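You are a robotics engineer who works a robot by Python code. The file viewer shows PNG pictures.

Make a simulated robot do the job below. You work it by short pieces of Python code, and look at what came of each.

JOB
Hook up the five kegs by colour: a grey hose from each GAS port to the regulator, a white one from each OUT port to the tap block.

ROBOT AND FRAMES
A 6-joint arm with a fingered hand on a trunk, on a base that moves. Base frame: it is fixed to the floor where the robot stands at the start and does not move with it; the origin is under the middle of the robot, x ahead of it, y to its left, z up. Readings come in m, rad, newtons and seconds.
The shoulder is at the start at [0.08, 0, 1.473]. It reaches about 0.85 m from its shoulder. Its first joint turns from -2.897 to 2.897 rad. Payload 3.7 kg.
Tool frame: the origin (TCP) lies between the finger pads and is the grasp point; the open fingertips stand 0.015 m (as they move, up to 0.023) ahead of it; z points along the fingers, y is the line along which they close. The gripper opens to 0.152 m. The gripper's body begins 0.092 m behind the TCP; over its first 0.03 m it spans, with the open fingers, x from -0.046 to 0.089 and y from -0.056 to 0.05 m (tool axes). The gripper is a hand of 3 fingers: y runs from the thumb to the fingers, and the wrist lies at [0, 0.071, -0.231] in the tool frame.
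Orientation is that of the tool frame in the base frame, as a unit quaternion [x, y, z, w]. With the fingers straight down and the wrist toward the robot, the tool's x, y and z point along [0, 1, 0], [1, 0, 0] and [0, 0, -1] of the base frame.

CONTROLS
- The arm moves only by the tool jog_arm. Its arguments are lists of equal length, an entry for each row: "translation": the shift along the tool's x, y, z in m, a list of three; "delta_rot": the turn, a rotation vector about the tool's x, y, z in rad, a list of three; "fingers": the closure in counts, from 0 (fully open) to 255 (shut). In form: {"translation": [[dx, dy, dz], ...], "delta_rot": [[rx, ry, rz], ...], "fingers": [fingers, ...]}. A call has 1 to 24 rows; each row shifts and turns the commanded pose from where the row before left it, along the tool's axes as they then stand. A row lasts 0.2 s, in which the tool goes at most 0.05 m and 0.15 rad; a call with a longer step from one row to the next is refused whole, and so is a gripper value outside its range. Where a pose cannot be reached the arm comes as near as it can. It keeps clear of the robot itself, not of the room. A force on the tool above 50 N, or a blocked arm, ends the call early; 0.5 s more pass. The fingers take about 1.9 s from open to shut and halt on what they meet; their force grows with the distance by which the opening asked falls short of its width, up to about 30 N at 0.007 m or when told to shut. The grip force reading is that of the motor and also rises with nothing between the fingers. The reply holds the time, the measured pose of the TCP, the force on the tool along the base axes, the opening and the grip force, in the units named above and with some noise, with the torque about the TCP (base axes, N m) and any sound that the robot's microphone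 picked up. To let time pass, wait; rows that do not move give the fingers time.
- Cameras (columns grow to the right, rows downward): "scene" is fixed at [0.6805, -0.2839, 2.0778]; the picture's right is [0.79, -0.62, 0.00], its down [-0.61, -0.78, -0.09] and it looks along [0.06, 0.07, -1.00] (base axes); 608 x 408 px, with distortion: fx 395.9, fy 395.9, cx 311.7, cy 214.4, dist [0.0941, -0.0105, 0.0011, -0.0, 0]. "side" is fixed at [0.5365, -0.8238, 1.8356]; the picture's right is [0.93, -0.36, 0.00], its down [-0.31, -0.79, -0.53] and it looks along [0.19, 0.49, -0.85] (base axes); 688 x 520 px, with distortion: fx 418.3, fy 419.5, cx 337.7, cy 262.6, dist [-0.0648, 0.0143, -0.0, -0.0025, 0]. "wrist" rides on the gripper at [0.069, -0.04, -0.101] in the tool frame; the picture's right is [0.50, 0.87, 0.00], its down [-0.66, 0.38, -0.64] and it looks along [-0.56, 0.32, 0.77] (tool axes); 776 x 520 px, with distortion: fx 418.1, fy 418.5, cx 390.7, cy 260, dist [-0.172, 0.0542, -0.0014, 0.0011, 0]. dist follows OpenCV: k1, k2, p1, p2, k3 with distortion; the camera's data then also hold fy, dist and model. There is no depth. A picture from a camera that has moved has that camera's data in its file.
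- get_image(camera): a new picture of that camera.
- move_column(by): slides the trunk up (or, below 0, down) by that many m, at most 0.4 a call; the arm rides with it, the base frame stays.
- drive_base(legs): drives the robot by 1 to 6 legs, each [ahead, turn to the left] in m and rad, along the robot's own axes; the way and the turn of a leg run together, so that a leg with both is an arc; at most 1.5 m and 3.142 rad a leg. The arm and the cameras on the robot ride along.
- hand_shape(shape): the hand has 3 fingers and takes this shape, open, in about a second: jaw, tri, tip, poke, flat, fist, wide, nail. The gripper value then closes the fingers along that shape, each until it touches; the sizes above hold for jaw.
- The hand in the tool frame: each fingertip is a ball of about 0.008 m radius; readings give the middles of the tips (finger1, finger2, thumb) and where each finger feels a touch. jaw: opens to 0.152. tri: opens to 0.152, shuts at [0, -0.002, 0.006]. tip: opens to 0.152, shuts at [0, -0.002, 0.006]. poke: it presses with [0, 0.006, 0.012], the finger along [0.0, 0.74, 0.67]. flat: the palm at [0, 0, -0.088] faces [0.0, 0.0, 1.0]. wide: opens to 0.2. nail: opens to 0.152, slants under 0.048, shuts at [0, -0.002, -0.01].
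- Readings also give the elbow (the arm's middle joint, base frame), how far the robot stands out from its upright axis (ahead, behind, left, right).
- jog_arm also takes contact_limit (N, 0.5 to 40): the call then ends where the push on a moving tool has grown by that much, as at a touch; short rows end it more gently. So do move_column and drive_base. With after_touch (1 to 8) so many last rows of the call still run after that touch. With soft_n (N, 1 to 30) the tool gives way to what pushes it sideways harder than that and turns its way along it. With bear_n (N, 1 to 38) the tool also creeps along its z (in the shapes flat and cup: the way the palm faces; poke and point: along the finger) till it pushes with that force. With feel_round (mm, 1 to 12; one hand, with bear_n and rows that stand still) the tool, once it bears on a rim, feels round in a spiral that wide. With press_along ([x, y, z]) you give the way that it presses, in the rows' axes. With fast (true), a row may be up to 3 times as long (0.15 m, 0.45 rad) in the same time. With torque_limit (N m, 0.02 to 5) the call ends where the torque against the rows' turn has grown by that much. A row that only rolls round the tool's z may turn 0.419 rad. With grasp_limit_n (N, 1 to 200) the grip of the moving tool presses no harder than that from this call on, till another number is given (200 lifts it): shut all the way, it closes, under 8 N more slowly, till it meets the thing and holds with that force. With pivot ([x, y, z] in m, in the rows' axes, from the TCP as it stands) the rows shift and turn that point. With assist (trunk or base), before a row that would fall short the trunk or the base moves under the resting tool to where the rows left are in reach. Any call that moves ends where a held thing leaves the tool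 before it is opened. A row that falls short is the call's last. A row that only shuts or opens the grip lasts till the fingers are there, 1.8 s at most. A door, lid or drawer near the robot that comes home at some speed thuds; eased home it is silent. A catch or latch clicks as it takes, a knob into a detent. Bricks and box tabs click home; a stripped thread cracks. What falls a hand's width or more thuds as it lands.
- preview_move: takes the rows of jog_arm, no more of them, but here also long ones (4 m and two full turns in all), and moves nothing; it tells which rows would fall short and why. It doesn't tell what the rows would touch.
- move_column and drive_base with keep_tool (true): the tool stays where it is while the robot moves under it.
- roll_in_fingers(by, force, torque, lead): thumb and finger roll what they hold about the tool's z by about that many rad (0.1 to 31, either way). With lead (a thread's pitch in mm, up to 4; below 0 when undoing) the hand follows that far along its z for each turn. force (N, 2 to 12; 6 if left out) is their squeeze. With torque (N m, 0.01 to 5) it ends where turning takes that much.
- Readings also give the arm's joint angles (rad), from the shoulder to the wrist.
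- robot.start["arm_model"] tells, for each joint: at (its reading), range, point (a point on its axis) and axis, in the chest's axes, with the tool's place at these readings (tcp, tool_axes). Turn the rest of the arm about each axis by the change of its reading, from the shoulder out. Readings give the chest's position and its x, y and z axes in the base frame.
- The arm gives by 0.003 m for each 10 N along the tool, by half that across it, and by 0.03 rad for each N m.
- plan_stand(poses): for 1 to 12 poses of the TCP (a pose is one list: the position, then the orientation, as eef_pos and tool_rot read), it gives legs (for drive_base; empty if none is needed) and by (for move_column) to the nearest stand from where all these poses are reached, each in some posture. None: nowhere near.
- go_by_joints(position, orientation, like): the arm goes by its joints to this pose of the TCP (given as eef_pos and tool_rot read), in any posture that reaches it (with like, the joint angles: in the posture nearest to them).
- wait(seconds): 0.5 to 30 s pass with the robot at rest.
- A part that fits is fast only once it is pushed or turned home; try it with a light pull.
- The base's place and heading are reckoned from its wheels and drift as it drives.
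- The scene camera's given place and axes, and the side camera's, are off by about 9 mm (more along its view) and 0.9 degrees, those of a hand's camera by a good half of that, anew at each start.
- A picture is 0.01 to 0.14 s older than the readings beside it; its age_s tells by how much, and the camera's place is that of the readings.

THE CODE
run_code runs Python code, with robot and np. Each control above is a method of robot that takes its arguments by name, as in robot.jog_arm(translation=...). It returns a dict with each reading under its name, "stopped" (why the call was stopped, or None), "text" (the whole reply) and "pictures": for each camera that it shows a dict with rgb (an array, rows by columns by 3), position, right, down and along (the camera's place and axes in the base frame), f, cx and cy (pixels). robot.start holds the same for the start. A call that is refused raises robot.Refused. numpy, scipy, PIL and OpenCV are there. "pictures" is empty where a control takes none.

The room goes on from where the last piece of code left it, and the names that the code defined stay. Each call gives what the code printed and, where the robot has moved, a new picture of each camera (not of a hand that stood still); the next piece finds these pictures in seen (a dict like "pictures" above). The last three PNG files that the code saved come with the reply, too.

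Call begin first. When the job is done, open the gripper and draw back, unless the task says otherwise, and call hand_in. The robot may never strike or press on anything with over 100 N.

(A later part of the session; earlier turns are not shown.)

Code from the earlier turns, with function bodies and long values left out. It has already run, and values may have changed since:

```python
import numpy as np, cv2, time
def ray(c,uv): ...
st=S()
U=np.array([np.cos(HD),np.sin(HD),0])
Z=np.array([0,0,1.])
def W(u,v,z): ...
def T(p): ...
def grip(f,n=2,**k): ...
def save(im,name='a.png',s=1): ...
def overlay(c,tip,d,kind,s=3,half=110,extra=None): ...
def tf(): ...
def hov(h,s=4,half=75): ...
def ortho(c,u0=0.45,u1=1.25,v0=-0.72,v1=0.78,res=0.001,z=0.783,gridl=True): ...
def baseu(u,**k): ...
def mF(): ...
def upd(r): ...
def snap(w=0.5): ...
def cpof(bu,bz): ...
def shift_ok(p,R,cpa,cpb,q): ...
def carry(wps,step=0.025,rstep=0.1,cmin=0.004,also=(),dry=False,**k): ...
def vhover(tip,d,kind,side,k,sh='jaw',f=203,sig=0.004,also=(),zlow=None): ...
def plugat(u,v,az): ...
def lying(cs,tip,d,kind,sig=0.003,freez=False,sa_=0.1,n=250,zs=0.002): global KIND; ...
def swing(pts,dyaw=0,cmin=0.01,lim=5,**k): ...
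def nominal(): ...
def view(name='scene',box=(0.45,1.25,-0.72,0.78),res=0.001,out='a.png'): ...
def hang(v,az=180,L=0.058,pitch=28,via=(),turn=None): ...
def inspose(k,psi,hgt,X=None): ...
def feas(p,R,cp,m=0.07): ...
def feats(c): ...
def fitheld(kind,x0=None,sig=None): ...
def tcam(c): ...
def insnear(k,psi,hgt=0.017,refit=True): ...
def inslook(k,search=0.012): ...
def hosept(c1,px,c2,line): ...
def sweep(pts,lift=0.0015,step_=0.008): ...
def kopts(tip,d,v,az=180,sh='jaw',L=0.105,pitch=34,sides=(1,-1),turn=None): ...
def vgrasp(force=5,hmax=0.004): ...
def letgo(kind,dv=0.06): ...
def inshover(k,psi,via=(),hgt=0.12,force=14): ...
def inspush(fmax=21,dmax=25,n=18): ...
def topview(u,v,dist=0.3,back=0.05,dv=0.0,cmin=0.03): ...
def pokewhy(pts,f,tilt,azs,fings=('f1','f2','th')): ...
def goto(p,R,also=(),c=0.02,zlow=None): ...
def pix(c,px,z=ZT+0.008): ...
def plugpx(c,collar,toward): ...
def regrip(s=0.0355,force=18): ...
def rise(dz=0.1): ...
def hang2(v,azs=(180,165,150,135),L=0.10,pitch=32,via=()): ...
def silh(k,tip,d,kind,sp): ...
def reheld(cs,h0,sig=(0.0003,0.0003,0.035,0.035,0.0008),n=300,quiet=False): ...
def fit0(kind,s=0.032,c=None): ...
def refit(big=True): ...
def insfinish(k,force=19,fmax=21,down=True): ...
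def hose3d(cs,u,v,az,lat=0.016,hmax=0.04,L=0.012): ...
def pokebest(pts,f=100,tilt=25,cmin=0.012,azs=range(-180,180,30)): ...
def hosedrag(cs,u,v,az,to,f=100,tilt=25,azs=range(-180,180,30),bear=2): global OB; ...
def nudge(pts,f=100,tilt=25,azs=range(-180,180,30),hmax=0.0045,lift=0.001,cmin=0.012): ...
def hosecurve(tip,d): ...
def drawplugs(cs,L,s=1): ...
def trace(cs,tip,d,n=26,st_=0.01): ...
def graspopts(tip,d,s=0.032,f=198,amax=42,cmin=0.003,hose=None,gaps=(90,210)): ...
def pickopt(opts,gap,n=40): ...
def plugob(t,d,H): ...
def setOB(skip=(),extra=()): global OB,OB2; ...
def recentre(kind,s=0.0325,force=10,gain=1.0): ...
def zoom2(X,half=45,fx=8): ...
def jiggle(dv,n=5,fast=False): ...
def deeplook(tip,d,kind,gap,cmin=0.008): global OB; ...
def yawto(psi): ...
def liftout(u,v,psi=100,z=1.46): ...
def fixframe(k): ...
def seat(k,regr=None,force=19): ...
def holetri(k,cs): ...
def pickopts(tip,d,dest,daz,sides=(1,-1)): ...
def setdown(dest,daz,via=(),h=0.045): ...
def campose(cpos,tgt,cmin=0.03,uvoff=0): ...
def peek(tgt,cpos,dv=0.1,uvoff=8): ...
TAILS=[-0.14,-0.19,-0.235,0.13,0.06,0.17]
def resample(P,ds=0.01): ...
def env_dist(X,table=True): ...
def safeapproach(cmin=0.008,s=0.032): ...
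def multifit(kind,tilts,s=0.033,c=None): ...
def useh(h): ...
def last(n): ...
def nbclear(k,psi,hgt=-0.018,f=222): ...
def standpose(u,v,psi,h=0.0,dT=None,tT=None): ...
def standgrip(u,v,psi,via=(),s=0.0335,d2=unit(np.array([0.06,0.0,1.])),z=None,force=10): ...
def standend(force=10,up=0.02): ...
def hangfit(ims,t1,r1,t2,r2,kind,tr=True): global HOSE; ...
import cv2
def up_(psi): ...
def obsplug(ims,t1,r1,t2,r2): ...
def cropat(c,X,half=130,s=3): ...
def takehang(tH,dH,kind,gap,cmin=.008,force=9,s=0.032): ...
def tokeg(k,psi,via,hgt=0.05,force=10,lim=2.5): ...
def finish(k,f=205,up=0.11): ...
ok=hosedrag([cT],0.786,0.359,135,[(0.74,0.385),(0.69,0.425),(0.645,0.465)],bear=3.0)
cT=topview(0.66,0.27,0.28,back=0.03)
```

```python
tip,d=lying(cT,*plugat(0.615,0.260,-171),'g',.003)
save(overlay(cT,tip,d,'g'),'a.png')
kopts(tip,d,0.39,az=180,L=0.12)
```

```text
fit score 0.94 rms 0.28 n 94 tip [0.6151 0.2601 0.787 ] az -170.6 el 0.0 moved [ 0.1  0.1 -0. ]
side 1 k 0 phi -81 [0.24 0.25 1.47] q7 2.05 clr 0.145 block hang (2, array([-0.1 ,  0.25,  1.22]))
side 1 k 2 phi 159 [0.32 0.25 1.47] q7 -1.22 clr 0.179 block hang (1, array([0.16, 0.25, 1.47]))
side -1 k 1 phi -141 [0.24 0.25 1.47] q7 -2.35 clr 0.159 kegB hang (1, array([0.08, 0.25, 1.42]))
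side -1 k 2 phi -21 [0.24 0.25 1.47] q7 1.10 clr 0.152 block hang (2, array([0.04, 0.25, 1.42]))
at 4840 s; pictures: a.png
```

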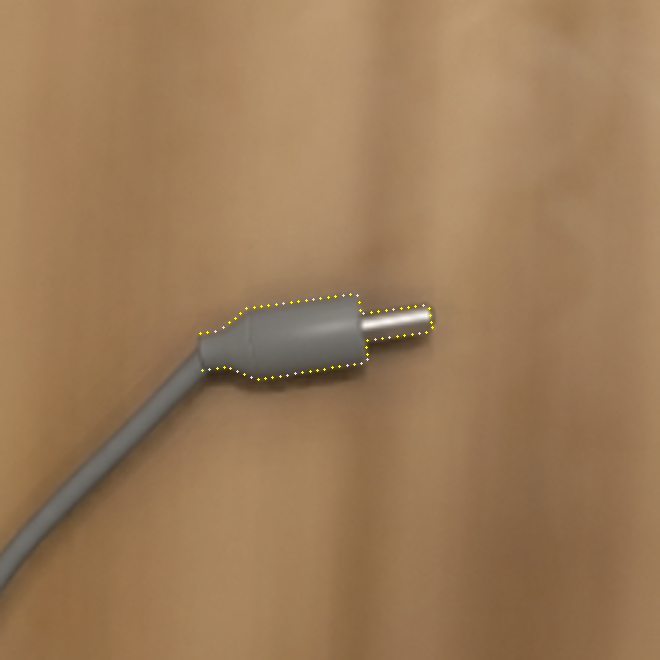

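```python
im=vhover(tip,d,'g',1,2);save(im,'b.png')
ok=vgrasp(6);print(ok)
if ok:
    nominal();ok=hang(0.39,az=180,L=.12,pitch=34,via=[(0.58,0.34,0.825)]);print(ok)
snap(0.5);view('scene',(0.3,1.25,-0.5,0.78))
```

```text
fit score 0.86 rms 0.36 n 142 tip [0.6146 0.2596 0.787 ] az -170.8 el 0.0 moved [-0.4 -0.4 -0. ]
STOPPED: stopped in row 13: the force on the tool changed by as much as was asked; t
touch height 2.2 [[0.0201, 0.0102, 0.0157], None, None]
  f 255 r [14.2 14.7 19.1] z [5.4 5.9 6.2] open 0.019 gf 4.5 touch [[0.0113, 0.0019, 0.0046], [-0.0117, 0.0023, 0.0056], [0.0007, -0.0127, 0.0069]] F [-0.1  0.3  0. ]
True
  stand -> [0.164 0.249 1.473]
  f 255 r [14.2 14.7 19.1] z [5.4 5.9 6.2] open 0.019 gf 4.2 touch [[0.0121, 0.0016, 0.0061], [-0.0119, 0.0017, 0.0069], [0.0002, -0.0125, 0.0059]] F [-0.2  0.1  0.7]
True
at 4870 s; pictures: scene, wrist, side, b.png, a.png
```

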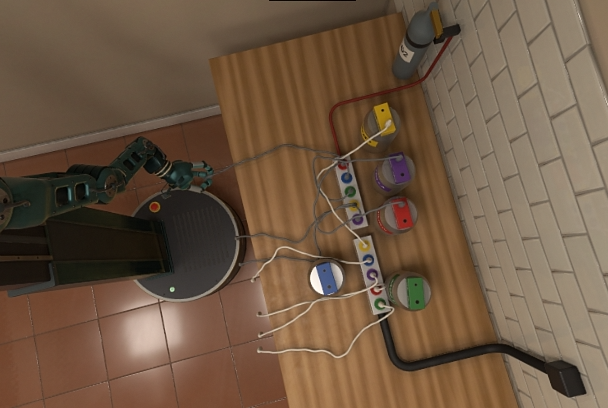

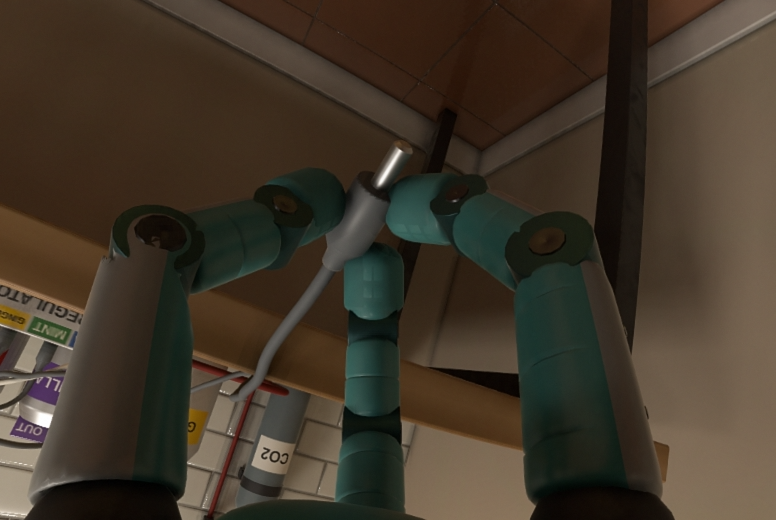

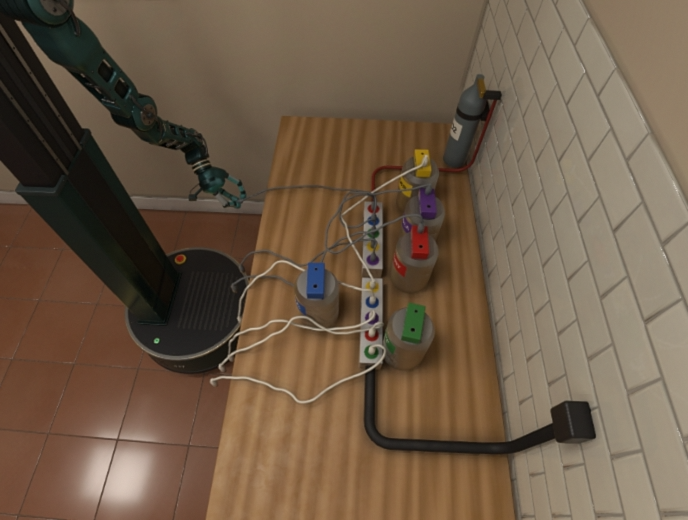

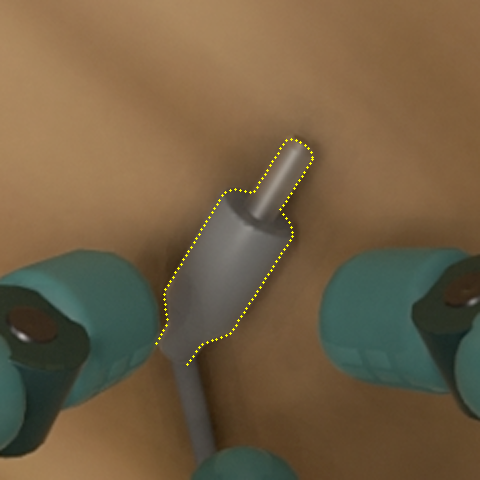

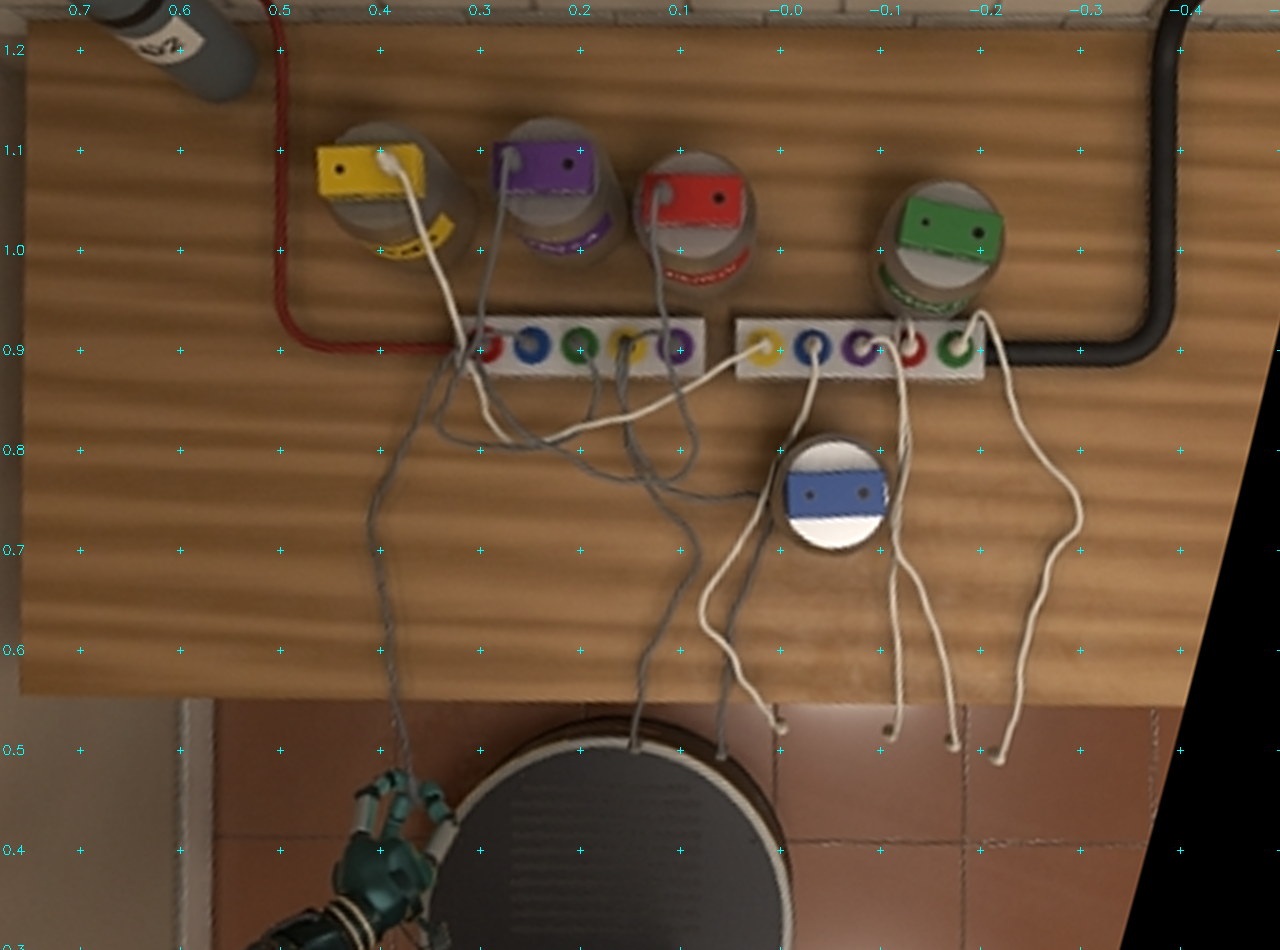

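```python
tG4,dG4=letgo('g');print(T(tG4).round(3),T(dG4).round(2))
TAILS[:]=[-0.14,-0.19,-0.235,0.02,0.07,0.15,0.39];setOB()
baseu(T(st.cp)[0]-0.07);grip(0,3)
ims=list(peek(W(0.51,0.08,0.70),W(0.26,0.05,0.82)))
save(np.hstack([c['rgb'] for c in ims]),'a.png');print([T(c['position']).round(3) for c in ims],T(st.cp));print([T(st.p+st.R@t).round(3) for t in st.c['tips']])
```

```text
fit score 0.24 rms 0.31 n 87 tip [0.4979 0.3721 0.667 ] az 96.7 el 4.8 moved [2.  1.1 3.6]
[0.498 0.372 0.667] [-0.12  0.99  0.08]
  stand -> [0.    0.252 1.471]
[array([0.262, 0.049, 0.82 ]), array([0.258, 0.151, 0.819])] [0.0007 0.2516 1.4723]
[array([0.35 , 0.234, 0.762]), array([0.459, 0.149, 0.811]), array([0.353, 0.093, 0.731])]
at 4890 s; pictures: scene, wrist, side, b.png, a.png
```

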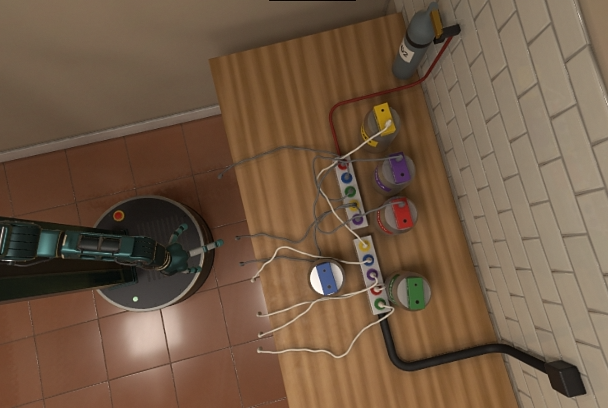

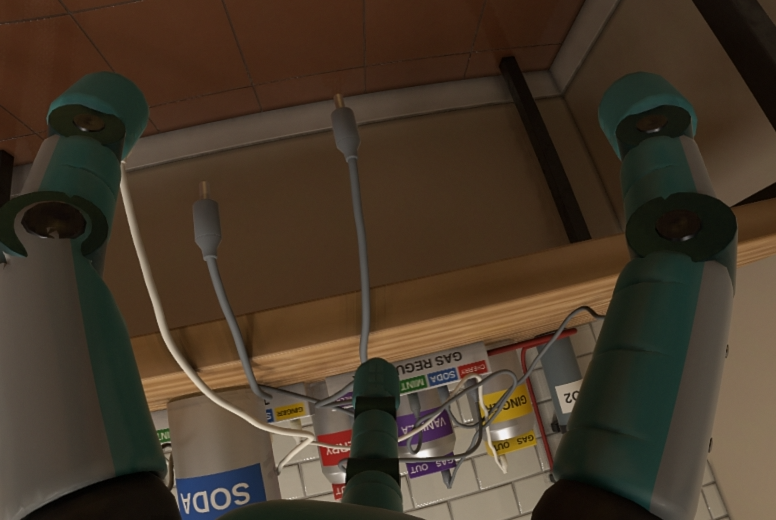

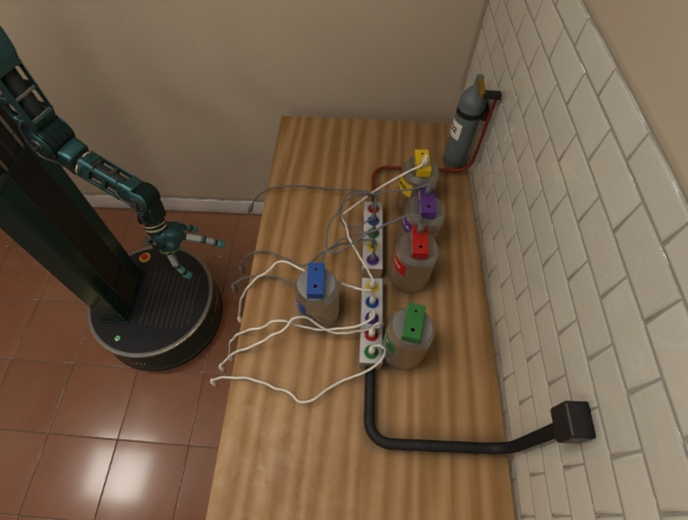

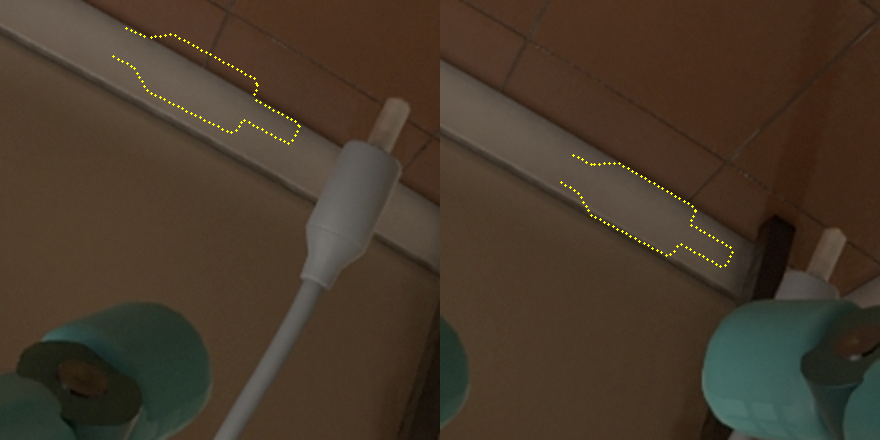

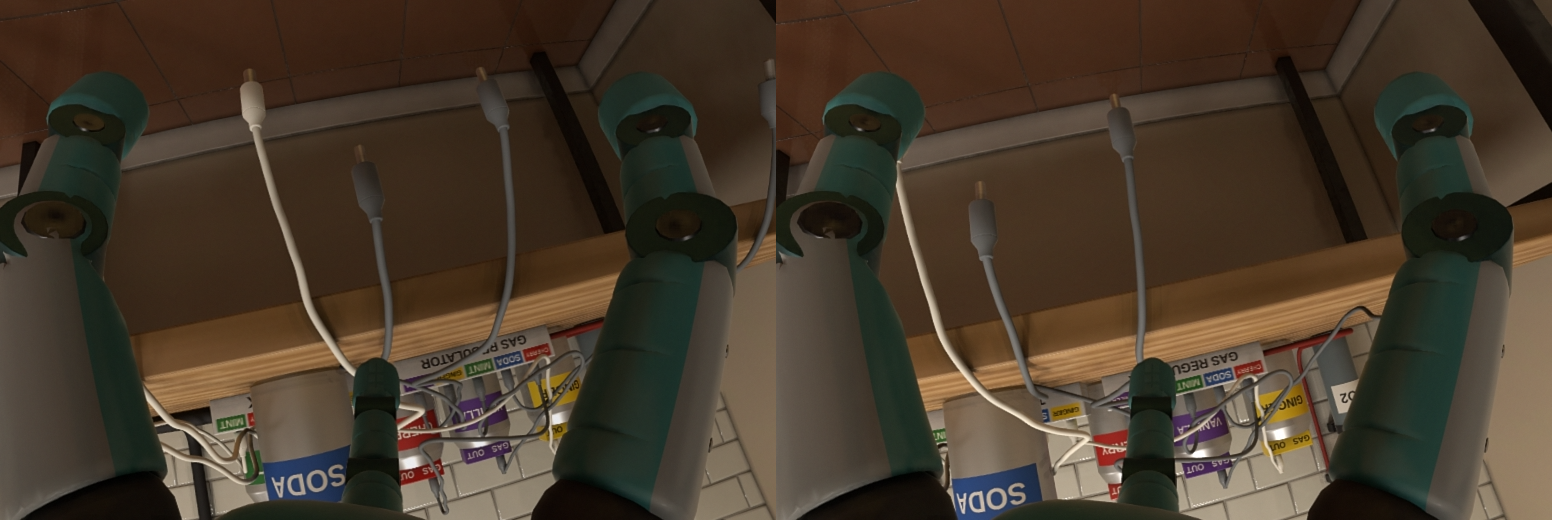

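```python
def onu(c,px,u):
    o,dv=ray(c,px);s=(u-T(o)[0])/(dv@U);return o+s*dv
def obs1(c,pxs,us):
    P=resample(np.array([onu(c,px,u) for px,u in zip(pxs,us)]));t=P[0];print('obs1',T(t).round(3),T(P[-1]).round(3));return (t,-Z,'w',P)
exG3=obsplug(ims,(480,68),(503,128),(338,95),(351,160))
exW3=obs1(ims[0],[(248,69),(256,128),(280,215),(305,295),(352,372)],[0.51,0.51,0.515,0.535,0.59])
TAILS[:]=[-0.14,-0.19,-0.235,0.39];setOB(extra=[exG3,exW3])
tH,dH=hangfit(ims,(359,146),(376,221),(204,182),(211,260),'g')
G=graspopts(tH,dH,cmin=.008)
for gap in (90,210): pickopt(G,gap)
```

```text
obs [0.488 0.162 0.626] [ 0.01  0.02 -1.  ] [0.564 0.143 0.79 ]
obs1 [ 0.51  -0.002  0.569] [0.589 0.03  0.799]
tri [0.487 0.067 0.673] 0.0003 0.0001 len 0.052
fit score 0.85 rms 0.28 n 175 tip [0.4877 0.0658 0.6732] az -66.5 el -88.9 moved [ 0.3 -1.2  0.5]
gap 90 a 6 ro 0 gapaz -7 clr 16.3 other 17.6 stand [0.28 0.24 1.47] q [ 0.64  0.15  0.68 -0.43 -1.44 -0.3 ]
gap 210 a 6 ro 0 gapaz -7 clr 16.3 other 17.6 stand [0.16 0.25 1.47] q [ 0.34  0.12  0.69 -1.25 -0.62 -1.36]
at 4890 s; pictures: a.png
```

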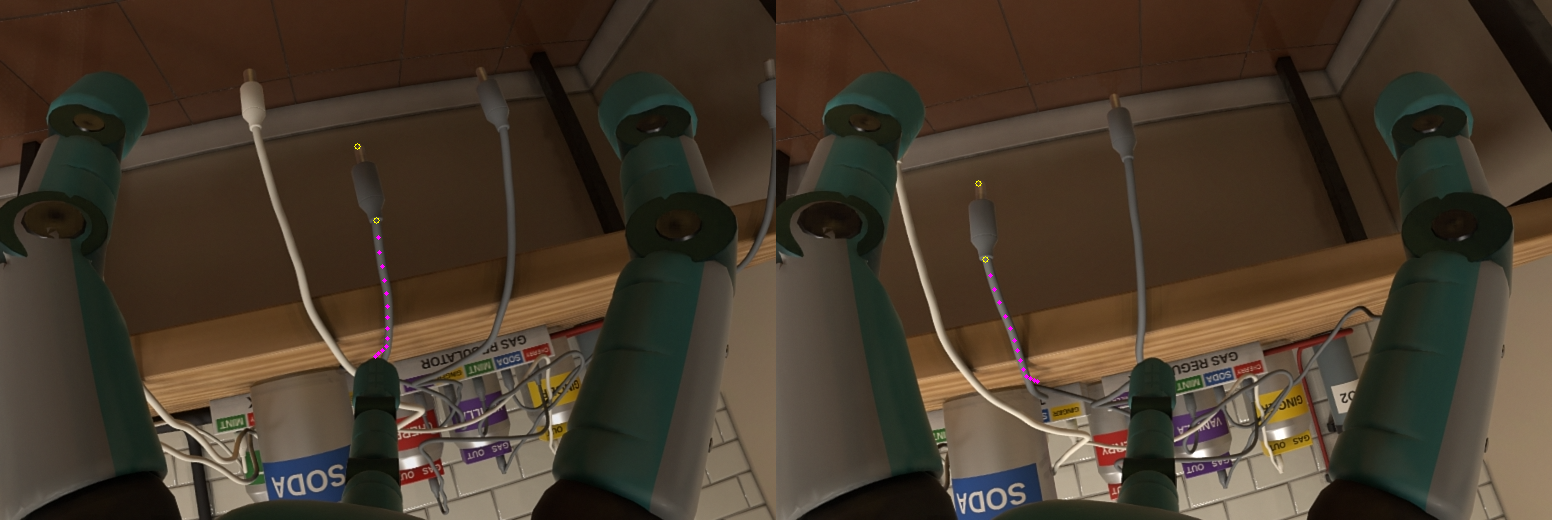

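```python
ok=takehang(tH,dH,'g',90)
if ok:
    for psi in (-150,-135,-120,-105): print(psi,nbclear('Y1',psi))
```

```text
gap 90 a 6 ro 0 gapaz -7 clr 16.3 other 17.6 stand [0.28 0.24 1.47] q [ 0.64  0.15  0.68 -0.43 -1.44 -0.3 ]
  stand -> [0.278 0.243 1.471]
fit score 0.31 rms 0.42 n 171 tip [0.4827 0.0657 0.6723] az -47.2 el -87.1 moved [-5.  -0.1 -0.9]
direct clearance 16.1
a 8 ro 0 clr 19.7
  f 255 r [14.6 14.6 12.5] z [6.  5.7 6. ] open 0.0112 gf 5.1 touch [[0.0073, 0.0049, 0.0068], [-0.006, 0.0036, 0.0065], [-0.0005, -0.0066, 0.0057]] F [-0.2 -0.1 -0.2]
cage centre [0.9 0.8] R 7.5 gaps [131. 121. 107.] gf 9.3
grasp True
reheld: sc 45.5 rms 0.49 n 106 pin 25 centre -0.5 1.1 tilt 5.9 0.3 s 33.3 moved [-0.  -0.1  0. ]
cage centre [1.6 0.9] R 7.9 gaps [128. 113. 119.] gf 9.0
reheld: sc 38.6 rms 0.58 n 104 pin 18 centre 1.2 0.9 tilt 4.2 2.5 s 31.7 moved [-0.  0.  0.]
  f 255 r [15.4 12.4 11.4] z [6.  5.9 4.6] open 0.0124 gf 9.5 touch [[0.0081, 0.0053, 0.0061], [-0.0051, 0.0049, 0.0052], [0.0011, -0.0065, 0.0048]] F [-0.2 -0.   0.2]
-150 [(np.float64(-8.3), 'Y2'), (np.float64(80.0), 'P1')]
-135 [(np.float64(-3.6), 'Y2'), (np.float64(82.2), 'P1')]
-120 [(np.float64(4.7), 'Y2'), (np.float64(89.3), 'P1')]
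-105 [(np.float64(11.8), 'Y2'), (np.float64(100.0), 'P1')]
at 4928 s; pictures: scene, wrist, side, b.png
```

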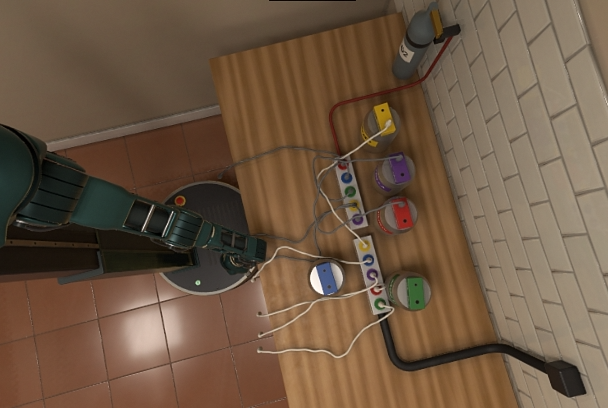

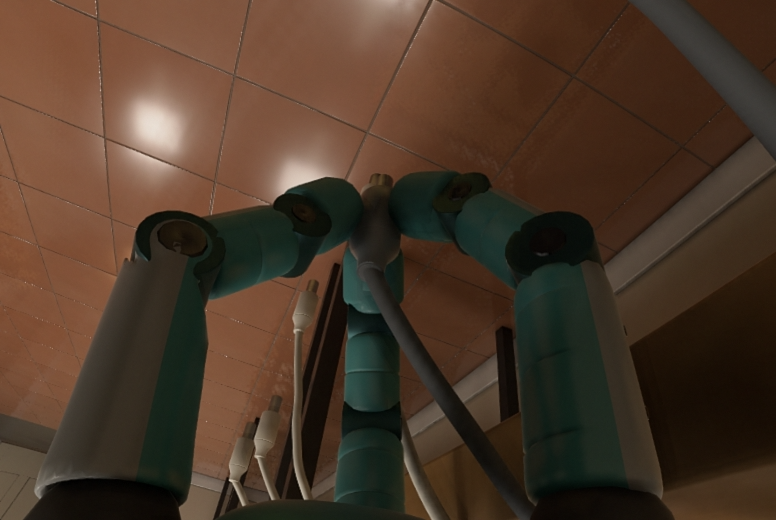

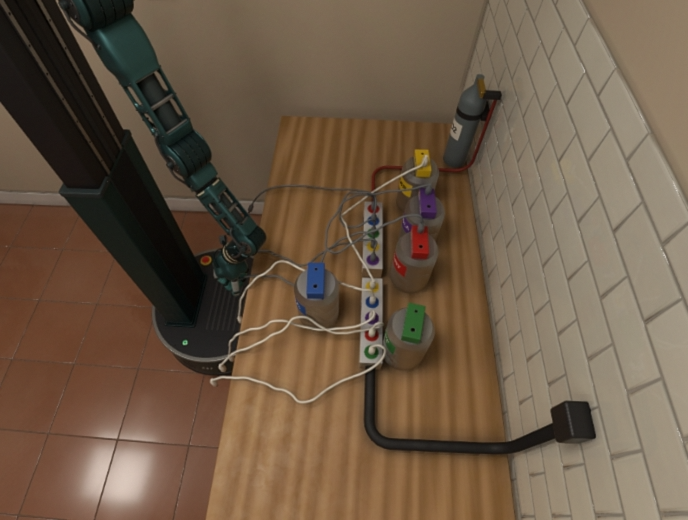

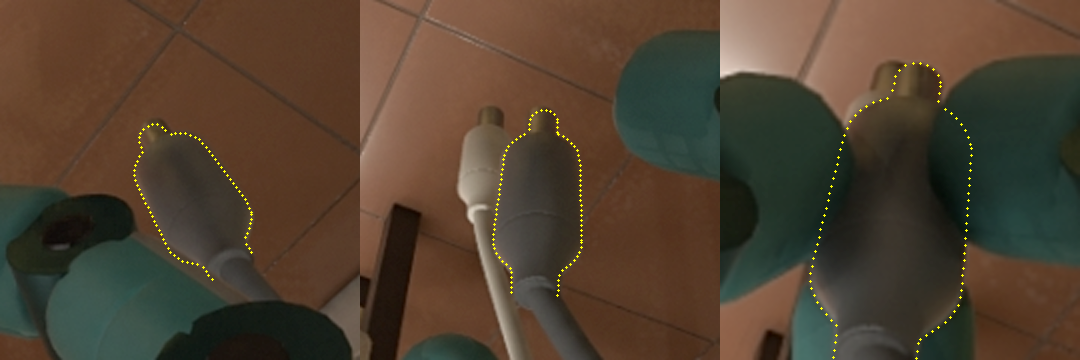

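```python
HOSE=None
wp=[(W(0.455,0.065,0.72),st.R),(W(0.45,0.075,0.83),up_(-15)),(W(0.47,0.15,0.88),up_(-35)),(W(0.52,0.24,0.93),up_(-60))]
try:
    ok=carry(wp,step=0.025);print(ok);tf();snap();refit();save(hov(st.h),'b.png');view('side',(0.3,1.25,-0.5,0.78))
except Exception as e: print(e)
```

```text
carry out of reach at 6 of 16: [0.45  0.075 0.83 ] [ 0.7483 -0.1241  1.5515 -0.4382 -2.0397 -0.5602]
at 4928 s; pictures: none, as the robot has not moved
```

```python
def backbase(opts=(-0.15,-0.1,-0.05,0.0,0.04,0.08,0.12,0.16)):
    if st.cp[2]<1.46 and shift_ok(st.p,st.R,st.cp,np.r_[st.cp[:2],1.473],st.q) is not None: upd(robot.move_column(by=float(1.473-st.cp[2]),keep_tool=True))
    for bu in opts:
        if bu>T(st.cp)[0]-0.02: break
        if feas(st.p,st.R,cpof(bu,st.cp[2]),0.08) is not None and shift_ok(st.p,st.R,st.cp,cpof(bu,st.cp[2]),st.q) is not None: baseu(bu,keep_tool=True);break
    nominal();print('base',T(st.cp).round(3))
ok=carry([(W(0.455,0.065,0.72),st.R),(W(0.45,0.07,0.80),st.R)],step=0.025);print(ok)
backbase()
swing([W(0.455,0.08,0.84),W(0.47,0.15,0.88),W(0.52,0.24,0.93)],dyaw=-50,lim=3)
tf();snap();refit();save(hov(st.h),'b.png');view('side',(0.3,1.25,-0.5,0.78))
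```

```text
True
base [0.083 0.248 1.471]
swing end [0.521 0.241 0.93 ] tilt 32.0 q [ 0.16  0.01  1.79  0.56 -1.86  0.85] F [-0.4 -0.1 -1.4]
  f 255 r [15.4 11.3 11.6] z [6.  6.1 6. ] open 0.0106 gf 9.3 touch [[0.0088, 0.0047, 0.0055], [-0.005, 0.0049, 0.0063], [0.0008, -0.0075, 0.0052]] F [-0.4 -0.1 -1.4]
reheld: sc 47.6 rms 0.47 n 95 pin 22 centre 2.1 0.8 tilt 3.0 2.6 s 31.7 moved [ 0.2 -0.  -0.1]
at 4947 s; pictures: scene, wrist, side, b.png, a.png
```

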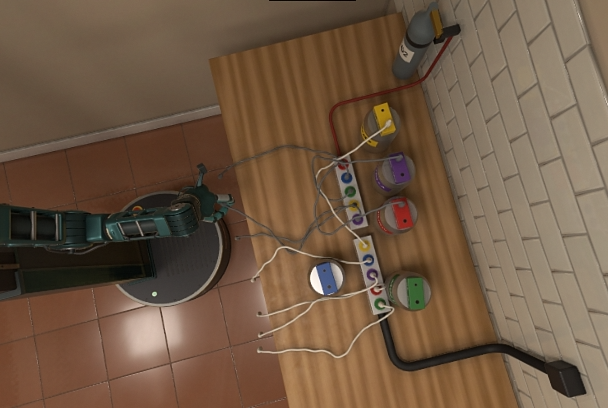

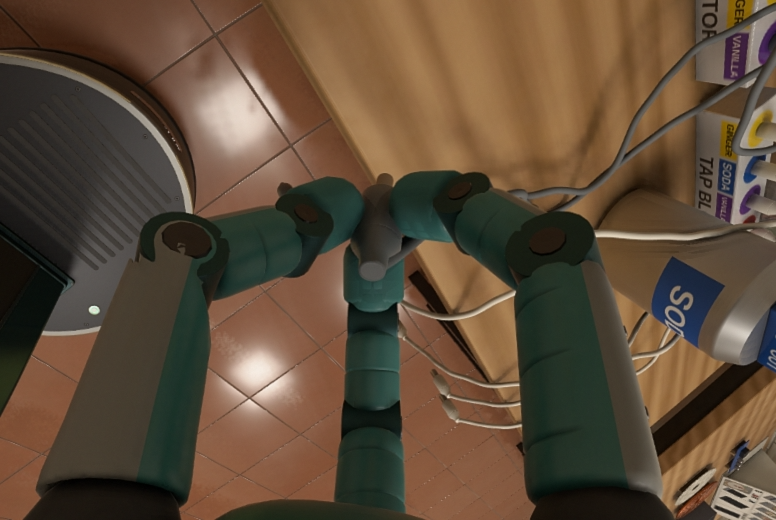

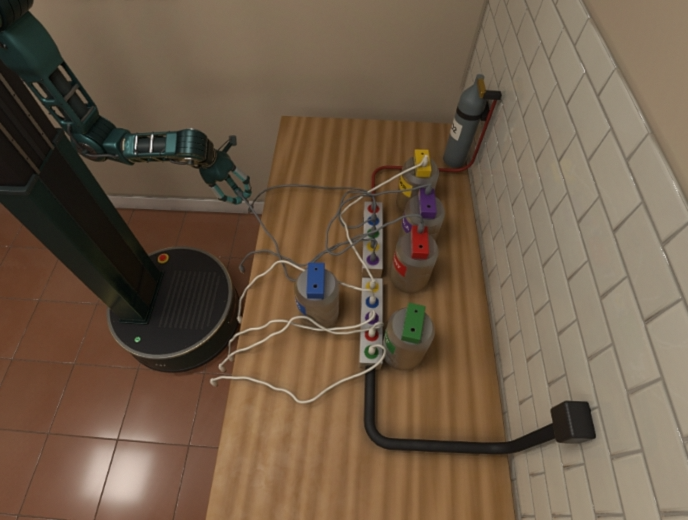

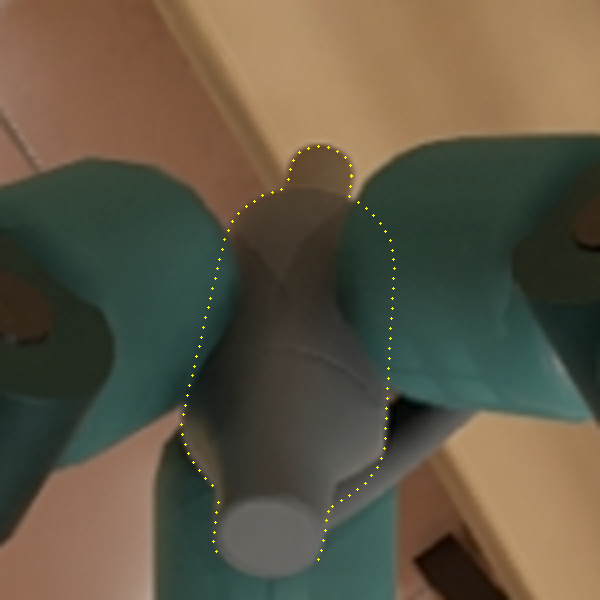

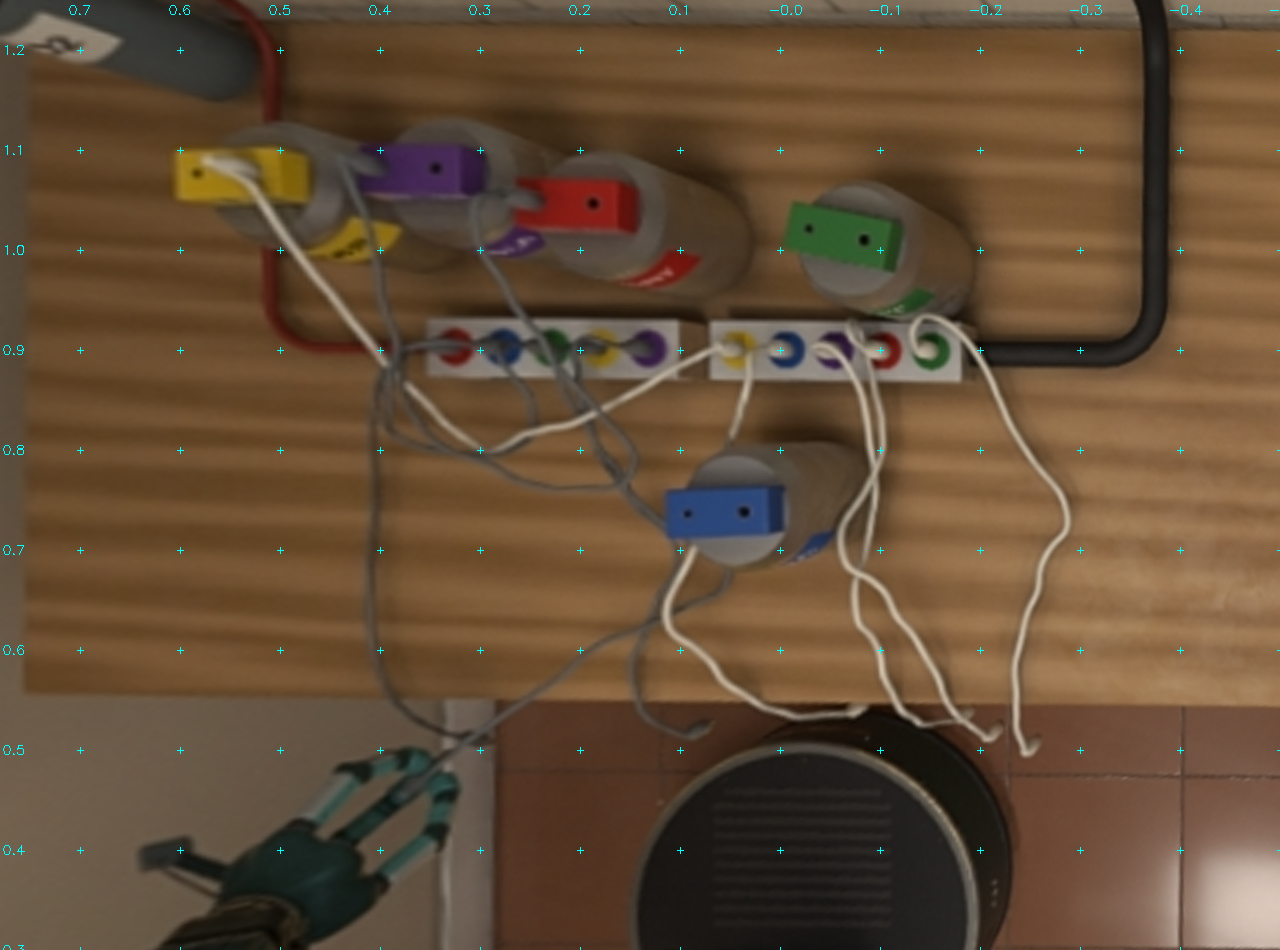

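```python
swing([W(0.62,0.34,0.97),W(0.74,0.38,1.02)],dyaw=yawto(-110),lim=3)
tf();snap();refit();view('side',(0.3,1.25,-0.5,0.78))
```

```text
swing end [0.738 0.38  1.022] tilt 8.0 q [-0.1   0.9   0.63  0.8  -1.26  1.83] F [-0.   0.1  0.3]
  f 255 r [15.4 11.3 11.6] z [6.  6.1 6. ] open 0.0105 gf 8.5 touch [[0.0088, 0.0056, 0.0066], [-0.0054, 0.0055, 0.0064], [0.0003, -0.0063, 0.0049]] F [-0.   0.1  0.3]
reheld: sc 45.8 rms 0.46 n 101 pin 22 centre 2.1 0.8 tilt 2.5 2.1 s 31.8 moved [ 0. -0. -0.]
at 4960 s; pictures: scene, wrist, side, a.png
```

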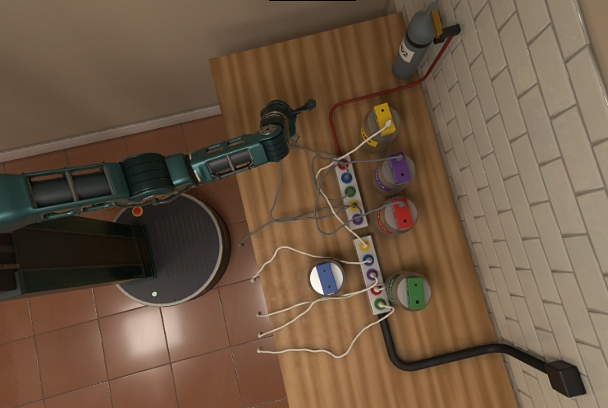

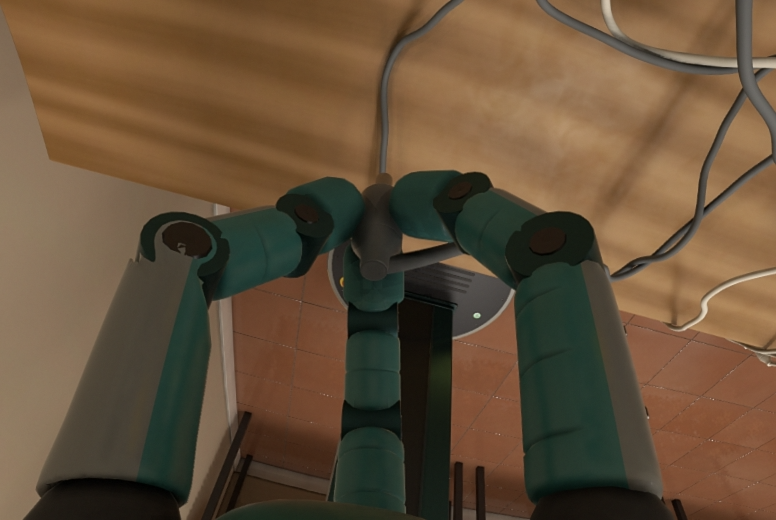

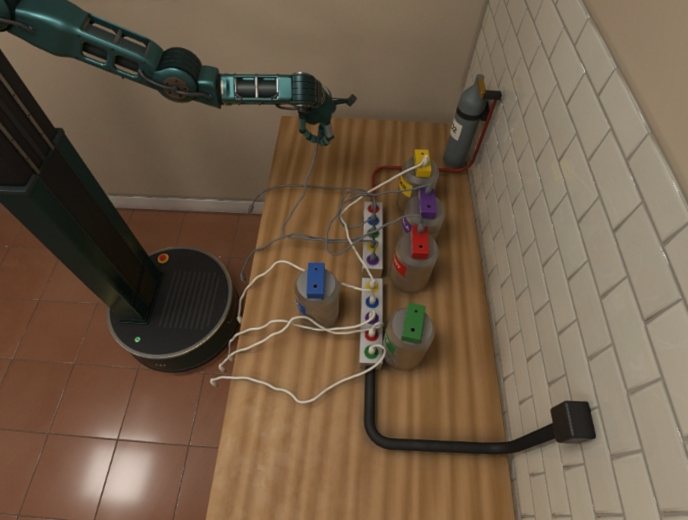

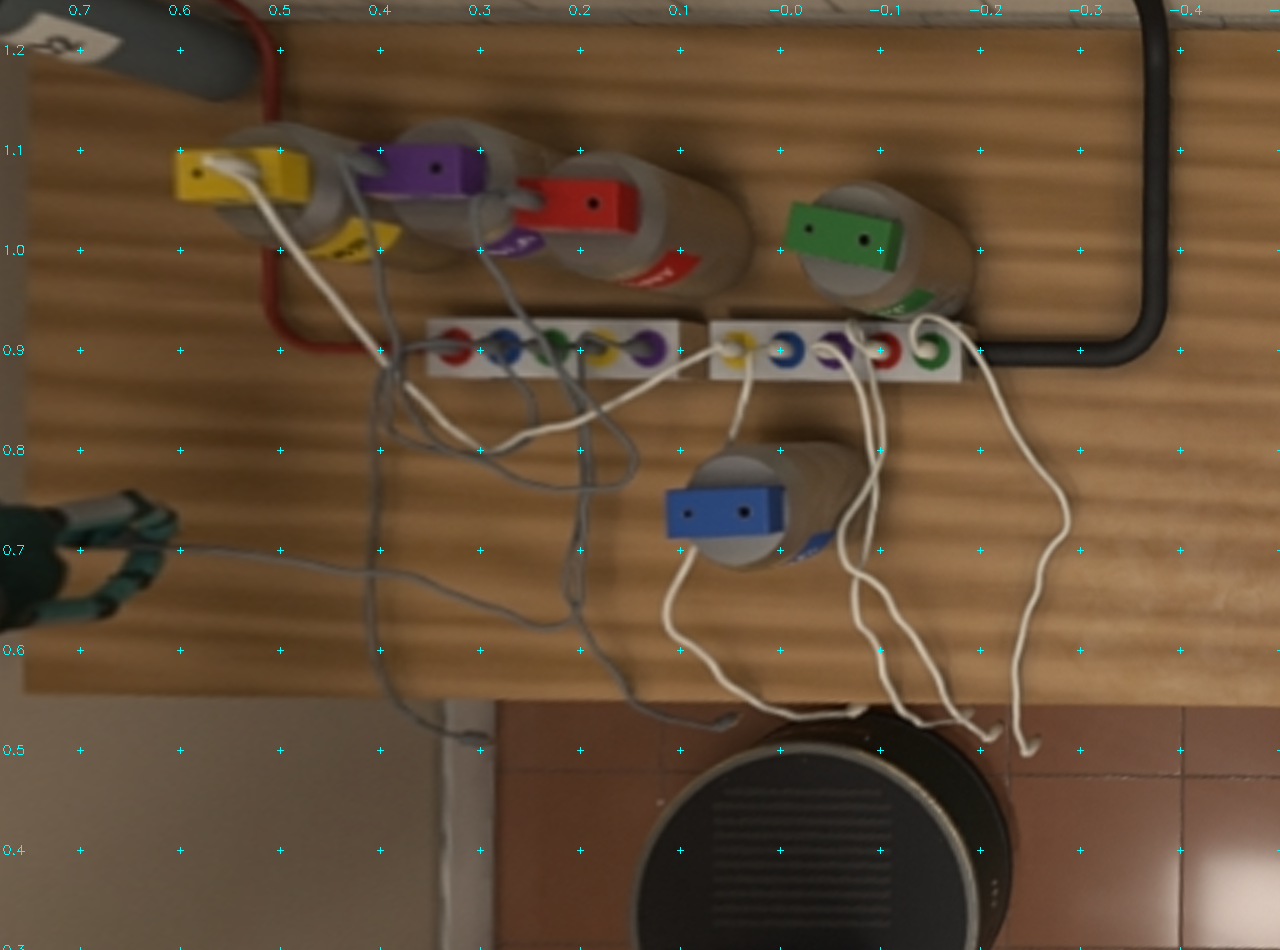

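```python
c=snap();z=zoom2(W(0.68,0.17,0.82),half=50,fx=7)
w=cv2.resize(c['rgb'][20:320,476:776],None,fx=2.333,fy=2.333,interpolation=cv2.INTER_CUBIC)
save(w,'b.png')
```

```text
at 4961 s; pictures: scene, wrist, side, b.png
```

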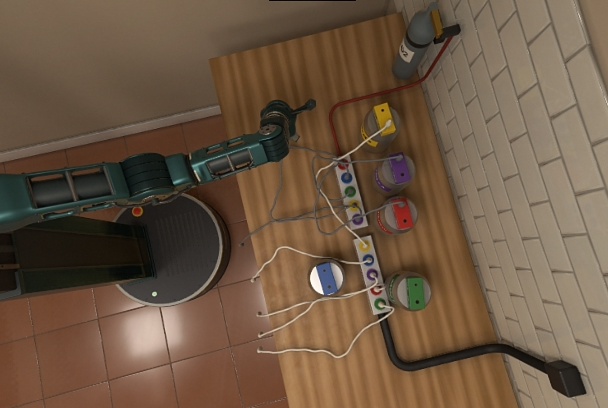

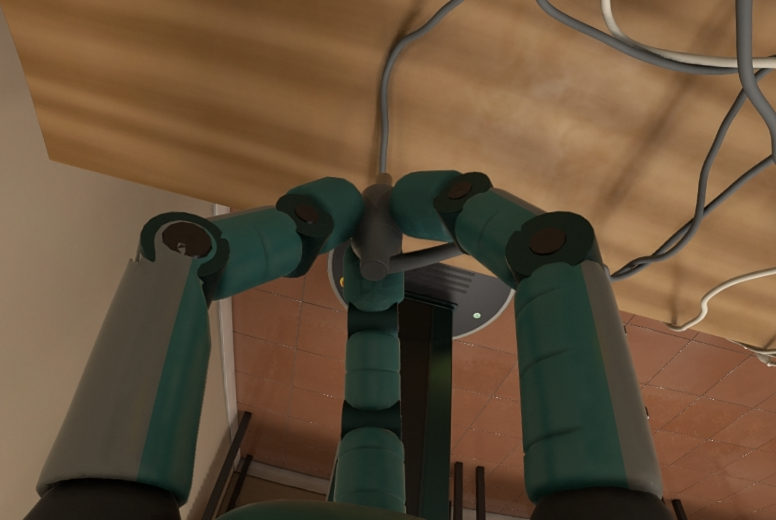

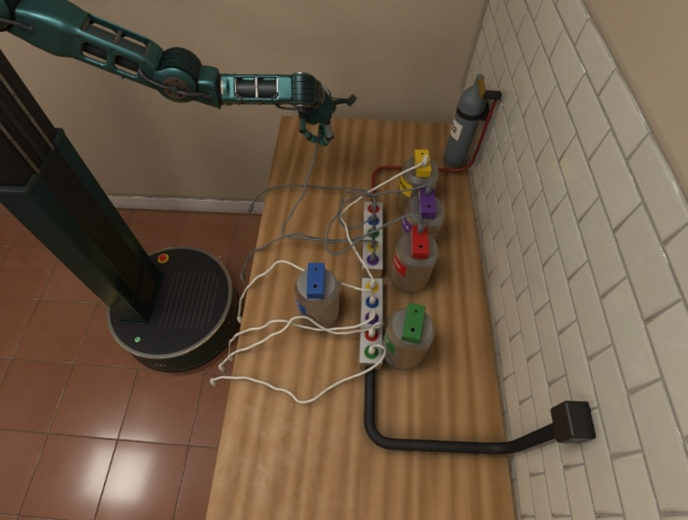

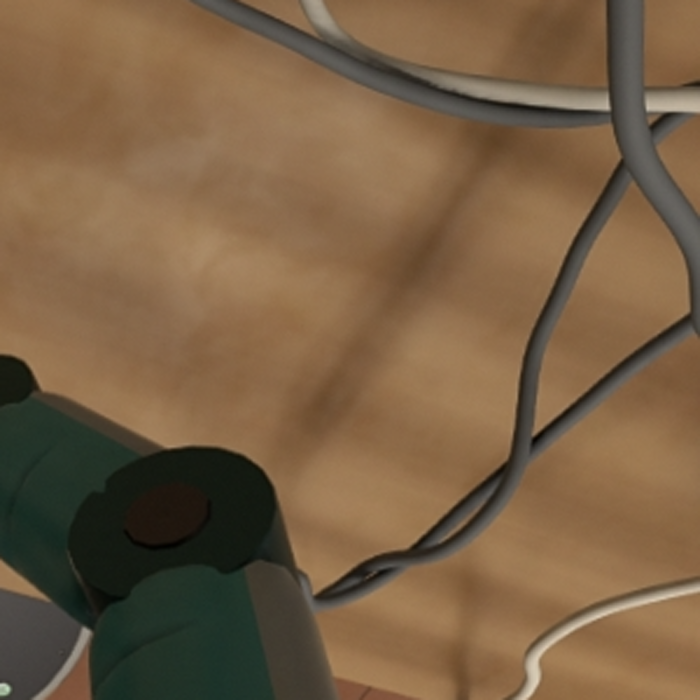

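```python
F0=mF()
ok=carry([(W(0.84,0.39,1.06),up_(-110)),(W(0.93,0.39,1.07),up_(-110))],step=0.02,also=[inspose('Y1',-110,0.05),inspose('Y1',-110,-0.045)],contact_limit=2.5)
snap();print(ok,(mF()-F0).round(1));tf();view('side',(0.3,1.25,-0.5,0.78))
```

```text
stand -> [0.395 0.239 1.471]
True [ 0.4 -0.2 -0.3]
  f 255 r [15.4 11.3 12.5] z [6.  6.1 4.7] open 0.0111 gf 9.1 touch [[0.0093, 0.0058, 0.006], [-0.0045, 0.0044, 0.0061], [0.0012, -0.0058, 0.0048]] F [ 0.1 -0.4 -0.3]
at 4977 s; pictures: scene, wrist, side, a.png
```

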